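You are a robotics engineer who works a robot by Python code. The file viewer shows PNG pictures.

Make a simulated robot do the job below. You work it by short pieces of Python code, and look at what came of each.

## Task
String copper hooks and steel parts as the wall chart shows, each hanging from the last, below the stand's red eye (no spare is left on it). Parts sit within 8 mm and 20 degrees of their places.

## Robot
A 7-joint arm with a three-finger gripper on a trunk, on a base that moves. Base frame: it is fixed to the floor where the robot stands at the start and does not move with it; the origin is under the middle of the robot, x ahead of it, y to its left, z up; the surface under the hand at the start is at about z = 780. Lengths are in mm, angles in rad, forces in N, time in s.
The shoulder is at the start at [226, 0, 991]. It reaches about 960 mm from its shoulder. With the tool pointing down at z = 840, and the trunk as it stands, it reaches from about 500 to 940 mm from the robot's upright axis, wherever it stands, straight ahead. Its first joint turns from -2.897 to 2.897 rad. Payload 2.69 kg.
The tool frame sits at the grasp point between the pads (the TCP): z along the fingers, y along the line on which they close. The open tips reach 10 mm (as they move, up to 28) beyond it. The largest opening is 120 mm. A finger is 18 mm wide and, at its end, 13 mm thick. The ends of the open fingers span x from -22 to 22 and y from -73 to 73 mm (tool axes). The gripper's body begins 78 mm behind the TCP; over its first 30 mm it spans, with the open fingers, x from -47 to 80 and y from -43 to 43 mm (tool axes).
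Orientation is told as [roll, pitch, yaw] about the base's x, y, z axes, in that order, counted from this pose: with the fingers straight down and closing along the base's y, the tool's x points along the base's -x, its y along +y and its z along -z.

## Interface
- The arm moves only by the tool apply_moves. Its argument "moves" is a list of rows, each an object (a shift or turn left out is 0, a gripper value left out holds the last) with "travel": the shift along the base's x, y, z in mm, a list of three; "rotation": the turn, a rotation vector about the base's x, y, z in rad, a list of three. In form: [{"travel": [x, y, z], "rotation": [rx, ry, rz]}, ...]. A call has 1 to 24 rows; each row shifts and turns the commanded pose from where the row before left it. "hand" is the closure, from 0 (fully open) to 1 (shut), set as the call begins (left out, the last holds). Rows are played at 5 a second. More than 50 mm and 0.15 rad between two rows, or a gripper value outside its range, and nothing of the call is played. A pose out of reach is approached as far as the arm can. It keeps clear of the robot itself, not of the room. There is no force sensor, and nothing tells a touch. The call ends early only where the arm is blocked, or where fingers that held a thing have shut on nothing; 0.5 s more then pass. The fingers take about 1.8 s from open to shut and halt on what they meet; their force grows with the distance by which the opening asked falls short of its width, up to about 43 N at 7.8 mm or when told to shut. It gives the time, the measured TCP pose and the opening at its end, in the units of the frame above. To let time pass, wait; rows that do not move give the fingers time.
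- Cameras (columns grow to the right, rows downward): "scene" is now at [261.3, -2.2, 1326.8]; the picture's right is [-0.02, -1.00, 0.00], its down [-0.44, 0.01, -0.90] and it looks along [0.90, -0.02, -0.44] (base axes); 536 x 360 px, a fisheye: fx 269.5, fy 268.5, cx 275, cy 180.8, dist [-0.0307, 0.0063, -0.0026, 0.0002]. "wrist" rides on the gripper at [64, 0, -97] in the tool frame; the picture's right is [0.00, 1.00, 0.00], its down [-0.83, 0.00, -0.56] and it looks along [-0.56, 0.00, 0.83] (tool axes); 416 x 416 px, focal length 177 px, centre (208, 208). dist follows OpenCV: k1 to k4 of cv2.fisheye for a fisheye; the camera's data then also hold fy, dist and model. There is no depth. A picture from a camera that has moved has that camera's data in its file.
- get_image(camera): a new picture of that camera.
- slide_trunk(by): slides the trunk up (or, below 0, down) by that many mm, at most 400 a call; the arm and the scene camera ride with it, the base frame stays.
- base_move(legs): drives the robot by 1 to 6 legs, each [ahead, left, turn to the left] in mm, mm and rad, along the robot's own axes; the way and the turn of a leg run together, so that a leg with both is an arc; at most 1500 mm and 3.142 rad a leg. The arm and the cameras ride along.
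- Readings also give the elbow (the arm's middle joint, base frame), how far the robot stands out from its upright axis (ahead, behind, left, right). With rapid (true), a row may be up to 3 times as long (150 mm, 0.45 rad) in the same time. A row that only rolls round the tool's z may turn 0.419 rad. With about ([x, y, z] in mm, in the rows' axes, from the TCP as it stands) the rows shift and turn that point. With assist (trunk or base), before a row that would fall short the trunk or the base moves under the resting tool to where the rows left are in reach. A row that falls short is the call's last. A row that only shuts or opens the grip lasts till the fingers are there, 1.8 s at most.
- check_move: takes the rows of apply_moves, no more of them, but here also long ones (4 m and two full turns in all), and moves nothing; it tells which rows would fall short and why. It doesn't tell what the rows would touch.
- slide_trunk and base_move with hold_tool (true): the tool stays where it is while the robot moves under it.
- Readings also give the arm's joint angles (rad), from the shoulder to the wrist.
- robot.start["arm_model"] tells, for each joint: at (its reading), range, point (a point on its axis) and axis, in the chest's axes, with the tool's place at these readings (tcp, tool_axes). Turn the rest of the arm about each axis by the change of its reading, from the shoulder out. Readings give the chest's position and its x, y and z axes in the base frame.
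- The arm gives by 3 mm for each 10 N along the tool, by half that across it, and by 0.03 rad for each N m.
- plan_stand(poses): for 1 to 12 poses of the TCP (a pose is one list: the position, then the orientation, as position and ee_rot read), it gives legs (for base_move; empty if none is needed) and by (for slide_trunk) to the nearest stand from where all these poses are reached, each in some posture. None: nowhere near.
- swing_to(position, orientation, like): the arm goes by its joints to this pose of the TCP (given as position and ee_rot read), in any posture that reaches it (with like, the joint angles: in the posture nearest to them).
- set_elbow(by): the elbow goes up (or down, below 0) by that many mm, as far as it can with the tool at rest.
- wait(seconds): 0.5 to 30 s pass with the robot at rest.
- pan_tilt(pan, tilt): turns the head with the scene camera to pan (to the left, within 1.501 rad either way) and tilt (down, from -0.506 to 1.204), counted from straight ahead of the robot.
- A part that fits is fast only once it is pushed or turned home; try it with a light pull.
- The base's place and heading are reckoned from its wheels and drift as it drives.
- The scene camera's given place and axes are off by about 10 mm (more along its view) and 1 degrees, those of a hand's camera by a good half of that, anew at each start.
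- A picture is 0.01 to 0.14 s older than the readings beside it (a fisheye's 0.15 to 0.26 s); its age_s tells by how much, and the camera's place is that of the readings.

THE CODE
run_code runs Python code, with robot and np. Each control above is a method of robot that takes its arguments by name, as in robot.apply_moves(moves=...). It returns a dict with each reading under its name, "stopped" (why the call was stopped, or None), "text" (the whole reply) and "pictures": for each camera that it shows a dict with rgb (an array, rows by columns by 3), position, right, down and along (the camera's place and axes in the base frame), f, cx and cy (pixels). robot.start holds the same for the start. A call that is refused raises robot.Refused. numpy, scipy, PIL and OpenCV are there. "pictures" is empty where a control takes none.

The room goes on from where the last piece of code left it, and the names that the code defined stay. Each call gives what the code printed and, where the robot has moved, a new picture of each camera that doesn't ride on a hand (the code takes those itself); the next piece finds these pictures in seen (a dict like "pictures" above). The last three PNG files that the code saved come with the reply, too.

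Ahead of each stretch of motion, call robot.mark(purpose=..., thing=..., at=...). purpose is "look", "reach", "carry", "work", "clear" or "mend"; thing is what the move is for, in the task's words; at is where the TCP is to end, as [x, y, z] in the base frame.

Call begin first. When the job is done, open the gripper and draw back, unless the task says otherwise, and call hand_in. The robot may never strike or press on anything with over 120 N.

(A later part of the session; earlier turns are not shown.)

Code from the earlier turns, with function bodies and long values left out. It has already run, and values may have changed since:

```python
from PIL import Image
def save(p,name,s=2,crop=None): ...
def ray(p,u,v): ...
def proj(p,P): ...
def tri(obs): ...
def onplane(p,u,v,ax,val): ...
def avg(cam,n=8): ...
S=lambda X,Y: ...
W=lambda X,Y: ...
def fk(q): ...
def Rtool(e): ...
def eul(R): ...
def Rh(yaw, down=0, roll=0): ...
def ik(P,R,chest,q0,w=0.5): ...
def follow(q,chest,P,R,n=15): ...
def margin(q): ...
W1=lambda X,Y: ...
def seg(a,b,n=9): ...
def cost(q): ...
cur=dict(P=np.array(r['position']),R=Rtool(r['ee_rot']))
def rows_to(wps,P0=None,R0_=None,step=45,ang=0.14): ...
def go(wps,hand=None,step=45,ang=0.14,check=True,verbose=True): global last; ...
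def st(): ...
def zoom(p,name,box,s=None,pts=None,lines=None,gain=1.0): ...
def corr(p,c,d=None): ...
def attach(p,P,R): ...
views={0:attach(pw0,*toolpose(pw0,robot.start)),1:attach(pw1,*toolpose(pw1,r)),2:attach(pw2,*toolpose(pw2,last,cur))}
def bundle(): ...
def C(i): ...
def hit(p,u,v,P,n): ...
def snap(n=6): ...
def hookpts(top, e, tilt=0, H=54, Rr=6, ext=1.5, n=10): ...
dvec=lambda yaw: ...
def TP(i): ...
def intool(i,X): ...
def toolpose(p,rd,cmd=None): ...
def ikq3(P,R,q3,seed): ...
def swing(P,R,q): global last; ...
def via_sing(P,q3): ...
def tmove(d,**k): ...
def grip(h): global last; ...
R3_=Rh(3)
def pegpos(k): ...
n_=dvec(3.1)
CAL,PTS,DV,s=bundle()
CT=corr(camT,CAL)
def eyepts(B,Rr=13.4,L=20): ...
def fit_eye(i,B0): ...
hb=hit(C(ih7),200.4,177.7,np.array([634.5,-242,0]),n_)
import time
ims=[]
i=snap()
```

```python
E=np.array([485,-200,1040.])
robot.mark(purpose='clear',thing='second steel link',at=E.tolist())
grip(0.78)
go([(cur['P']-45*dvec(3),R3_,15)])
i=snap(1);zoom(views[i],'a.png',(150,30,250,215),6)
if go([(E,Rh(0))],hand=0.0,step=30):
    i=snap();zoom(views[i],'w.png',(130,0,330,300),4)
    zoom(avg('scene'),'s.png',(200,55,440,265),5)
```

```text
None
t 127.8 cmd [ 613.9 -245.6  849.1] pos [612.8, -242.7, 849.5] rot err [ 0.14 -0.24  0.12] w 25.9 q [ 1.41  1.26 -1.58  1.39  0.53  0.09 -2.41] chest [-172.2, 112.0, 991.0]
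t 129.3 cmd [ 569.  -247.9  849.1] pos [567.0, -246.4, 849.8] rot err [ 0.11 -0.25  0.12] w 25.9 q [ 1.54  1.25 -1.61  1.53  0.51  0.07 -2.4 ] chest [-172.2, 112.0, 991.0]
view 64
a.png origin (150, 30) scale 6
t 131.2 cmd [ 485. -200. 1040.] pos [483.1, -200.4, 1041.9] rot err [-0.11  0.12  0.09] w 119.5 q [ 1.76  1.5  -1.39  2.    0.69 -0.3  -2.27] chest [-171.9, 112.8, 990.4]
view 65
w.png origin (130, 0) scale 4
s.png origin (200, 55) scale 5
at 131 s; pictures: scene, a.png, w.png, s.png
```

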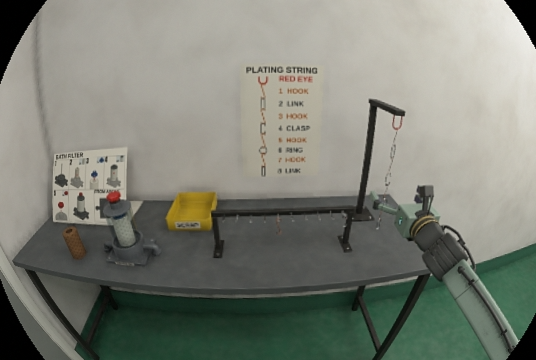

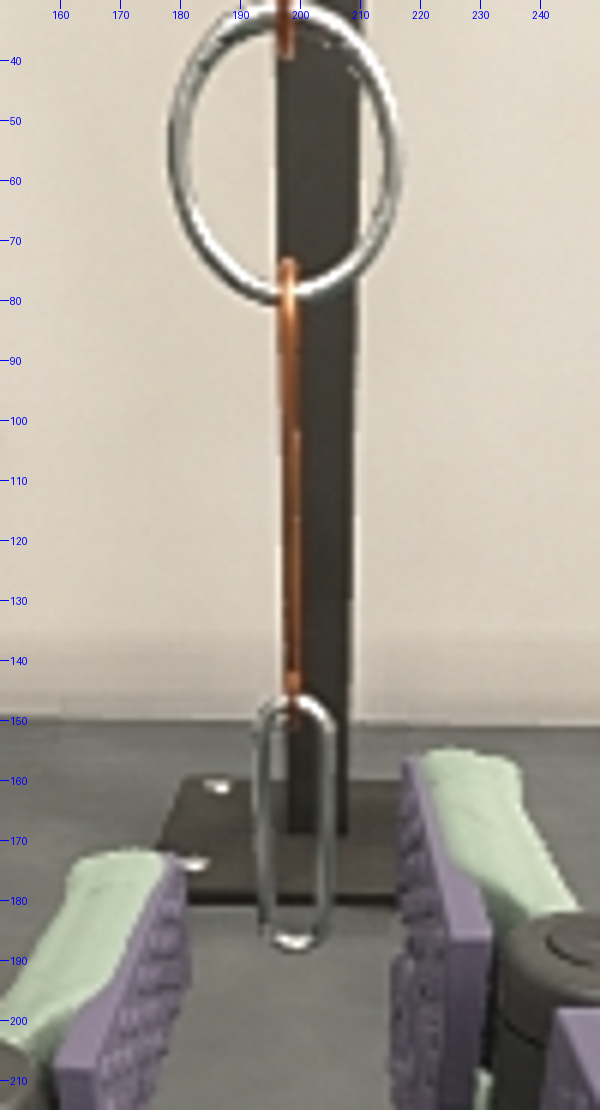

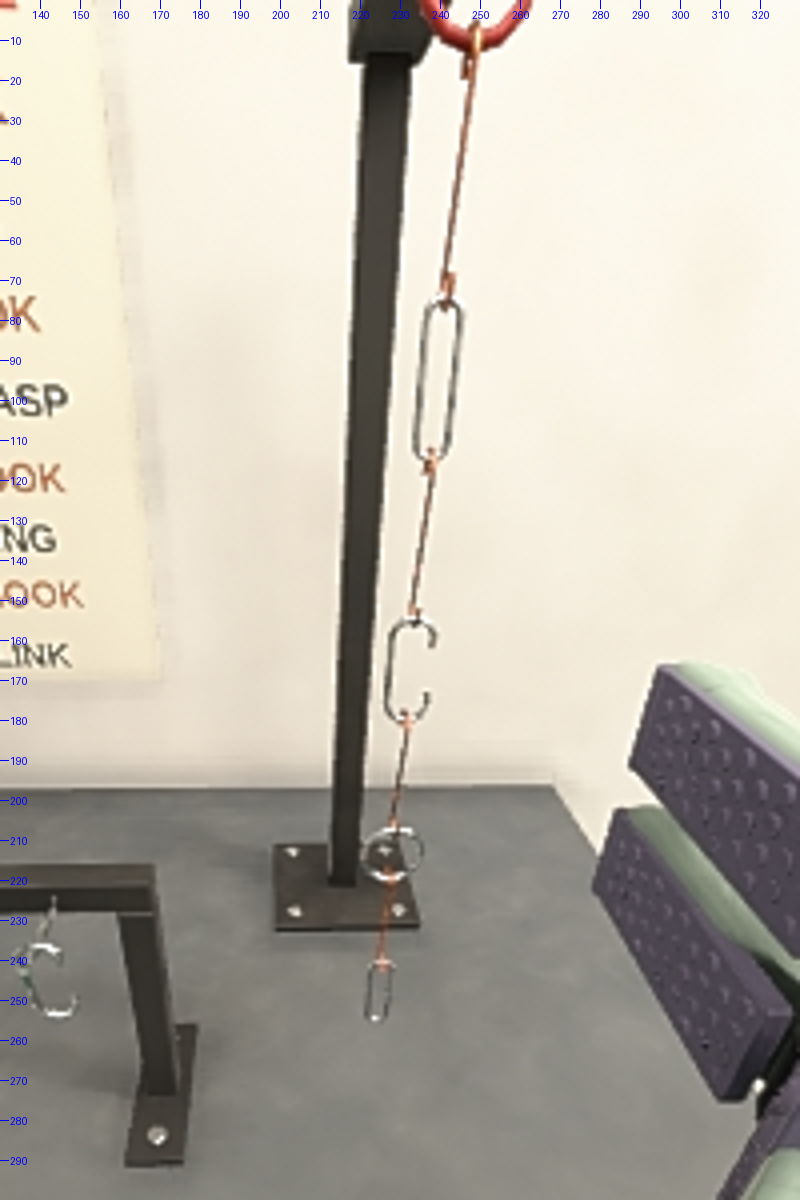

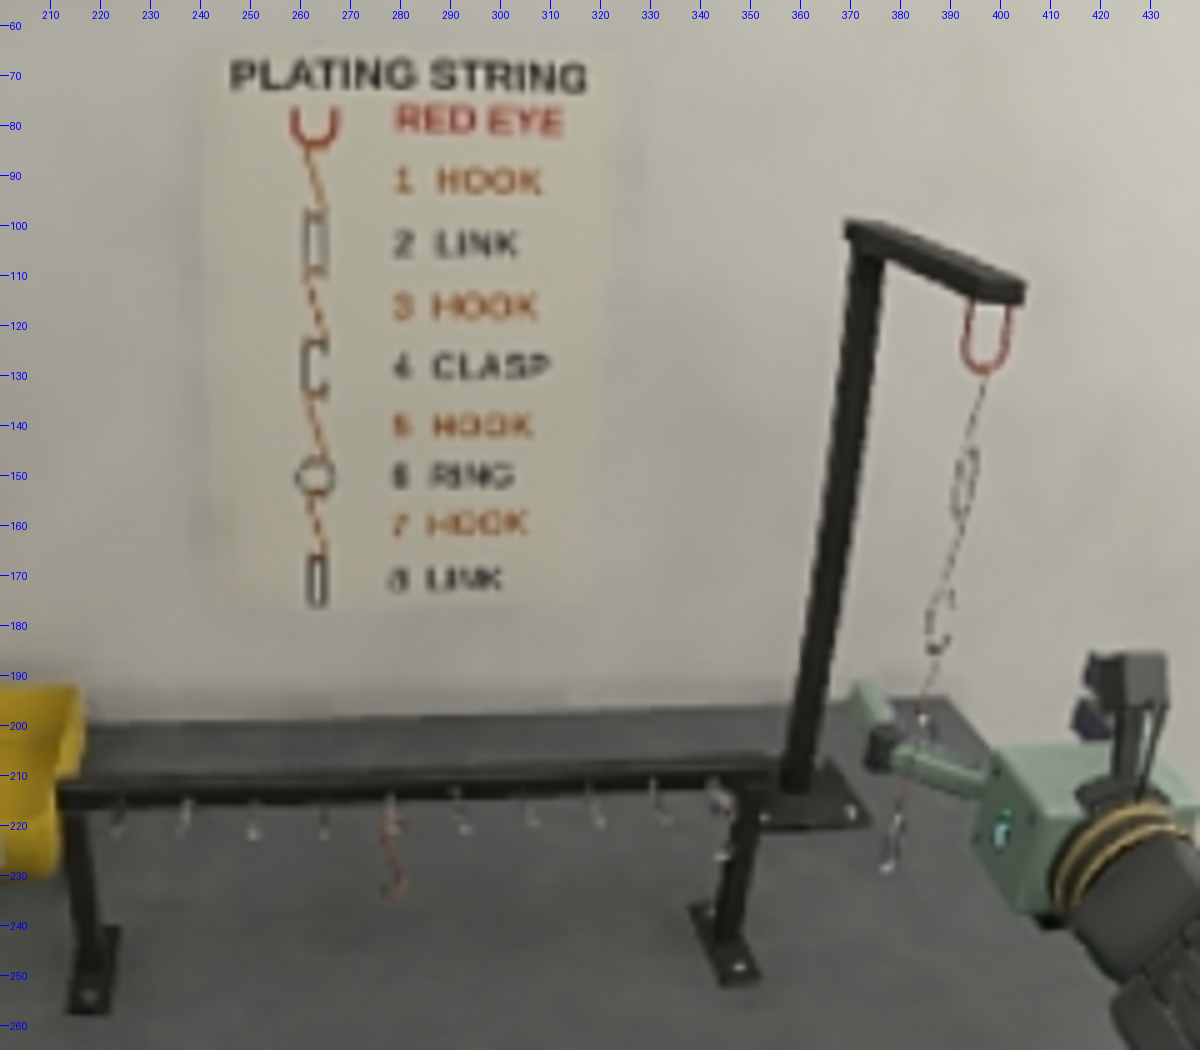

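```python
X=np.array([hit(C(65),u,v,PTS['eye'],n_) for u,v in((248.3,10.5),(241.2,75.2),(237.4,114.8),(233.4,155),(231.6,180),(228.5,207),(227.4,219.5),(225,241),(223.7,254.5))])
print(X.round(1));print(np.degrees(np.arctan2(np.diff(X[:,1]),-np.diff(X[:,2]))).round(1),np.diff(X[:,2]).round(1))
```

```text
[[ 635.5 -243.4 1166.2]
 [ 635.5 -242.7 1116.2]
 [ 635.5 -242.8 1076.8]
 [ 635.5 -242.8 1026.7]
 [ 635.6 -243.9  988.7]
 [ 635.5 -243.3  939.7]
 [ 635.5 -243.5  913.4]
 [ 635.5 -243.1  861.8]
 [ 635.5 -243.2  824.2]]
[ 0.8 -0.2  0.  -1.6  0.7 -0.6  0.5 -0.1] [-50.  -39.5 -50.1 -38.  -49.  -26.2 -51.6 -37.6]
at 131 s; pictures: none, as the robot has not moved
```

Request:
hand_in()

```text
Handed in.
```

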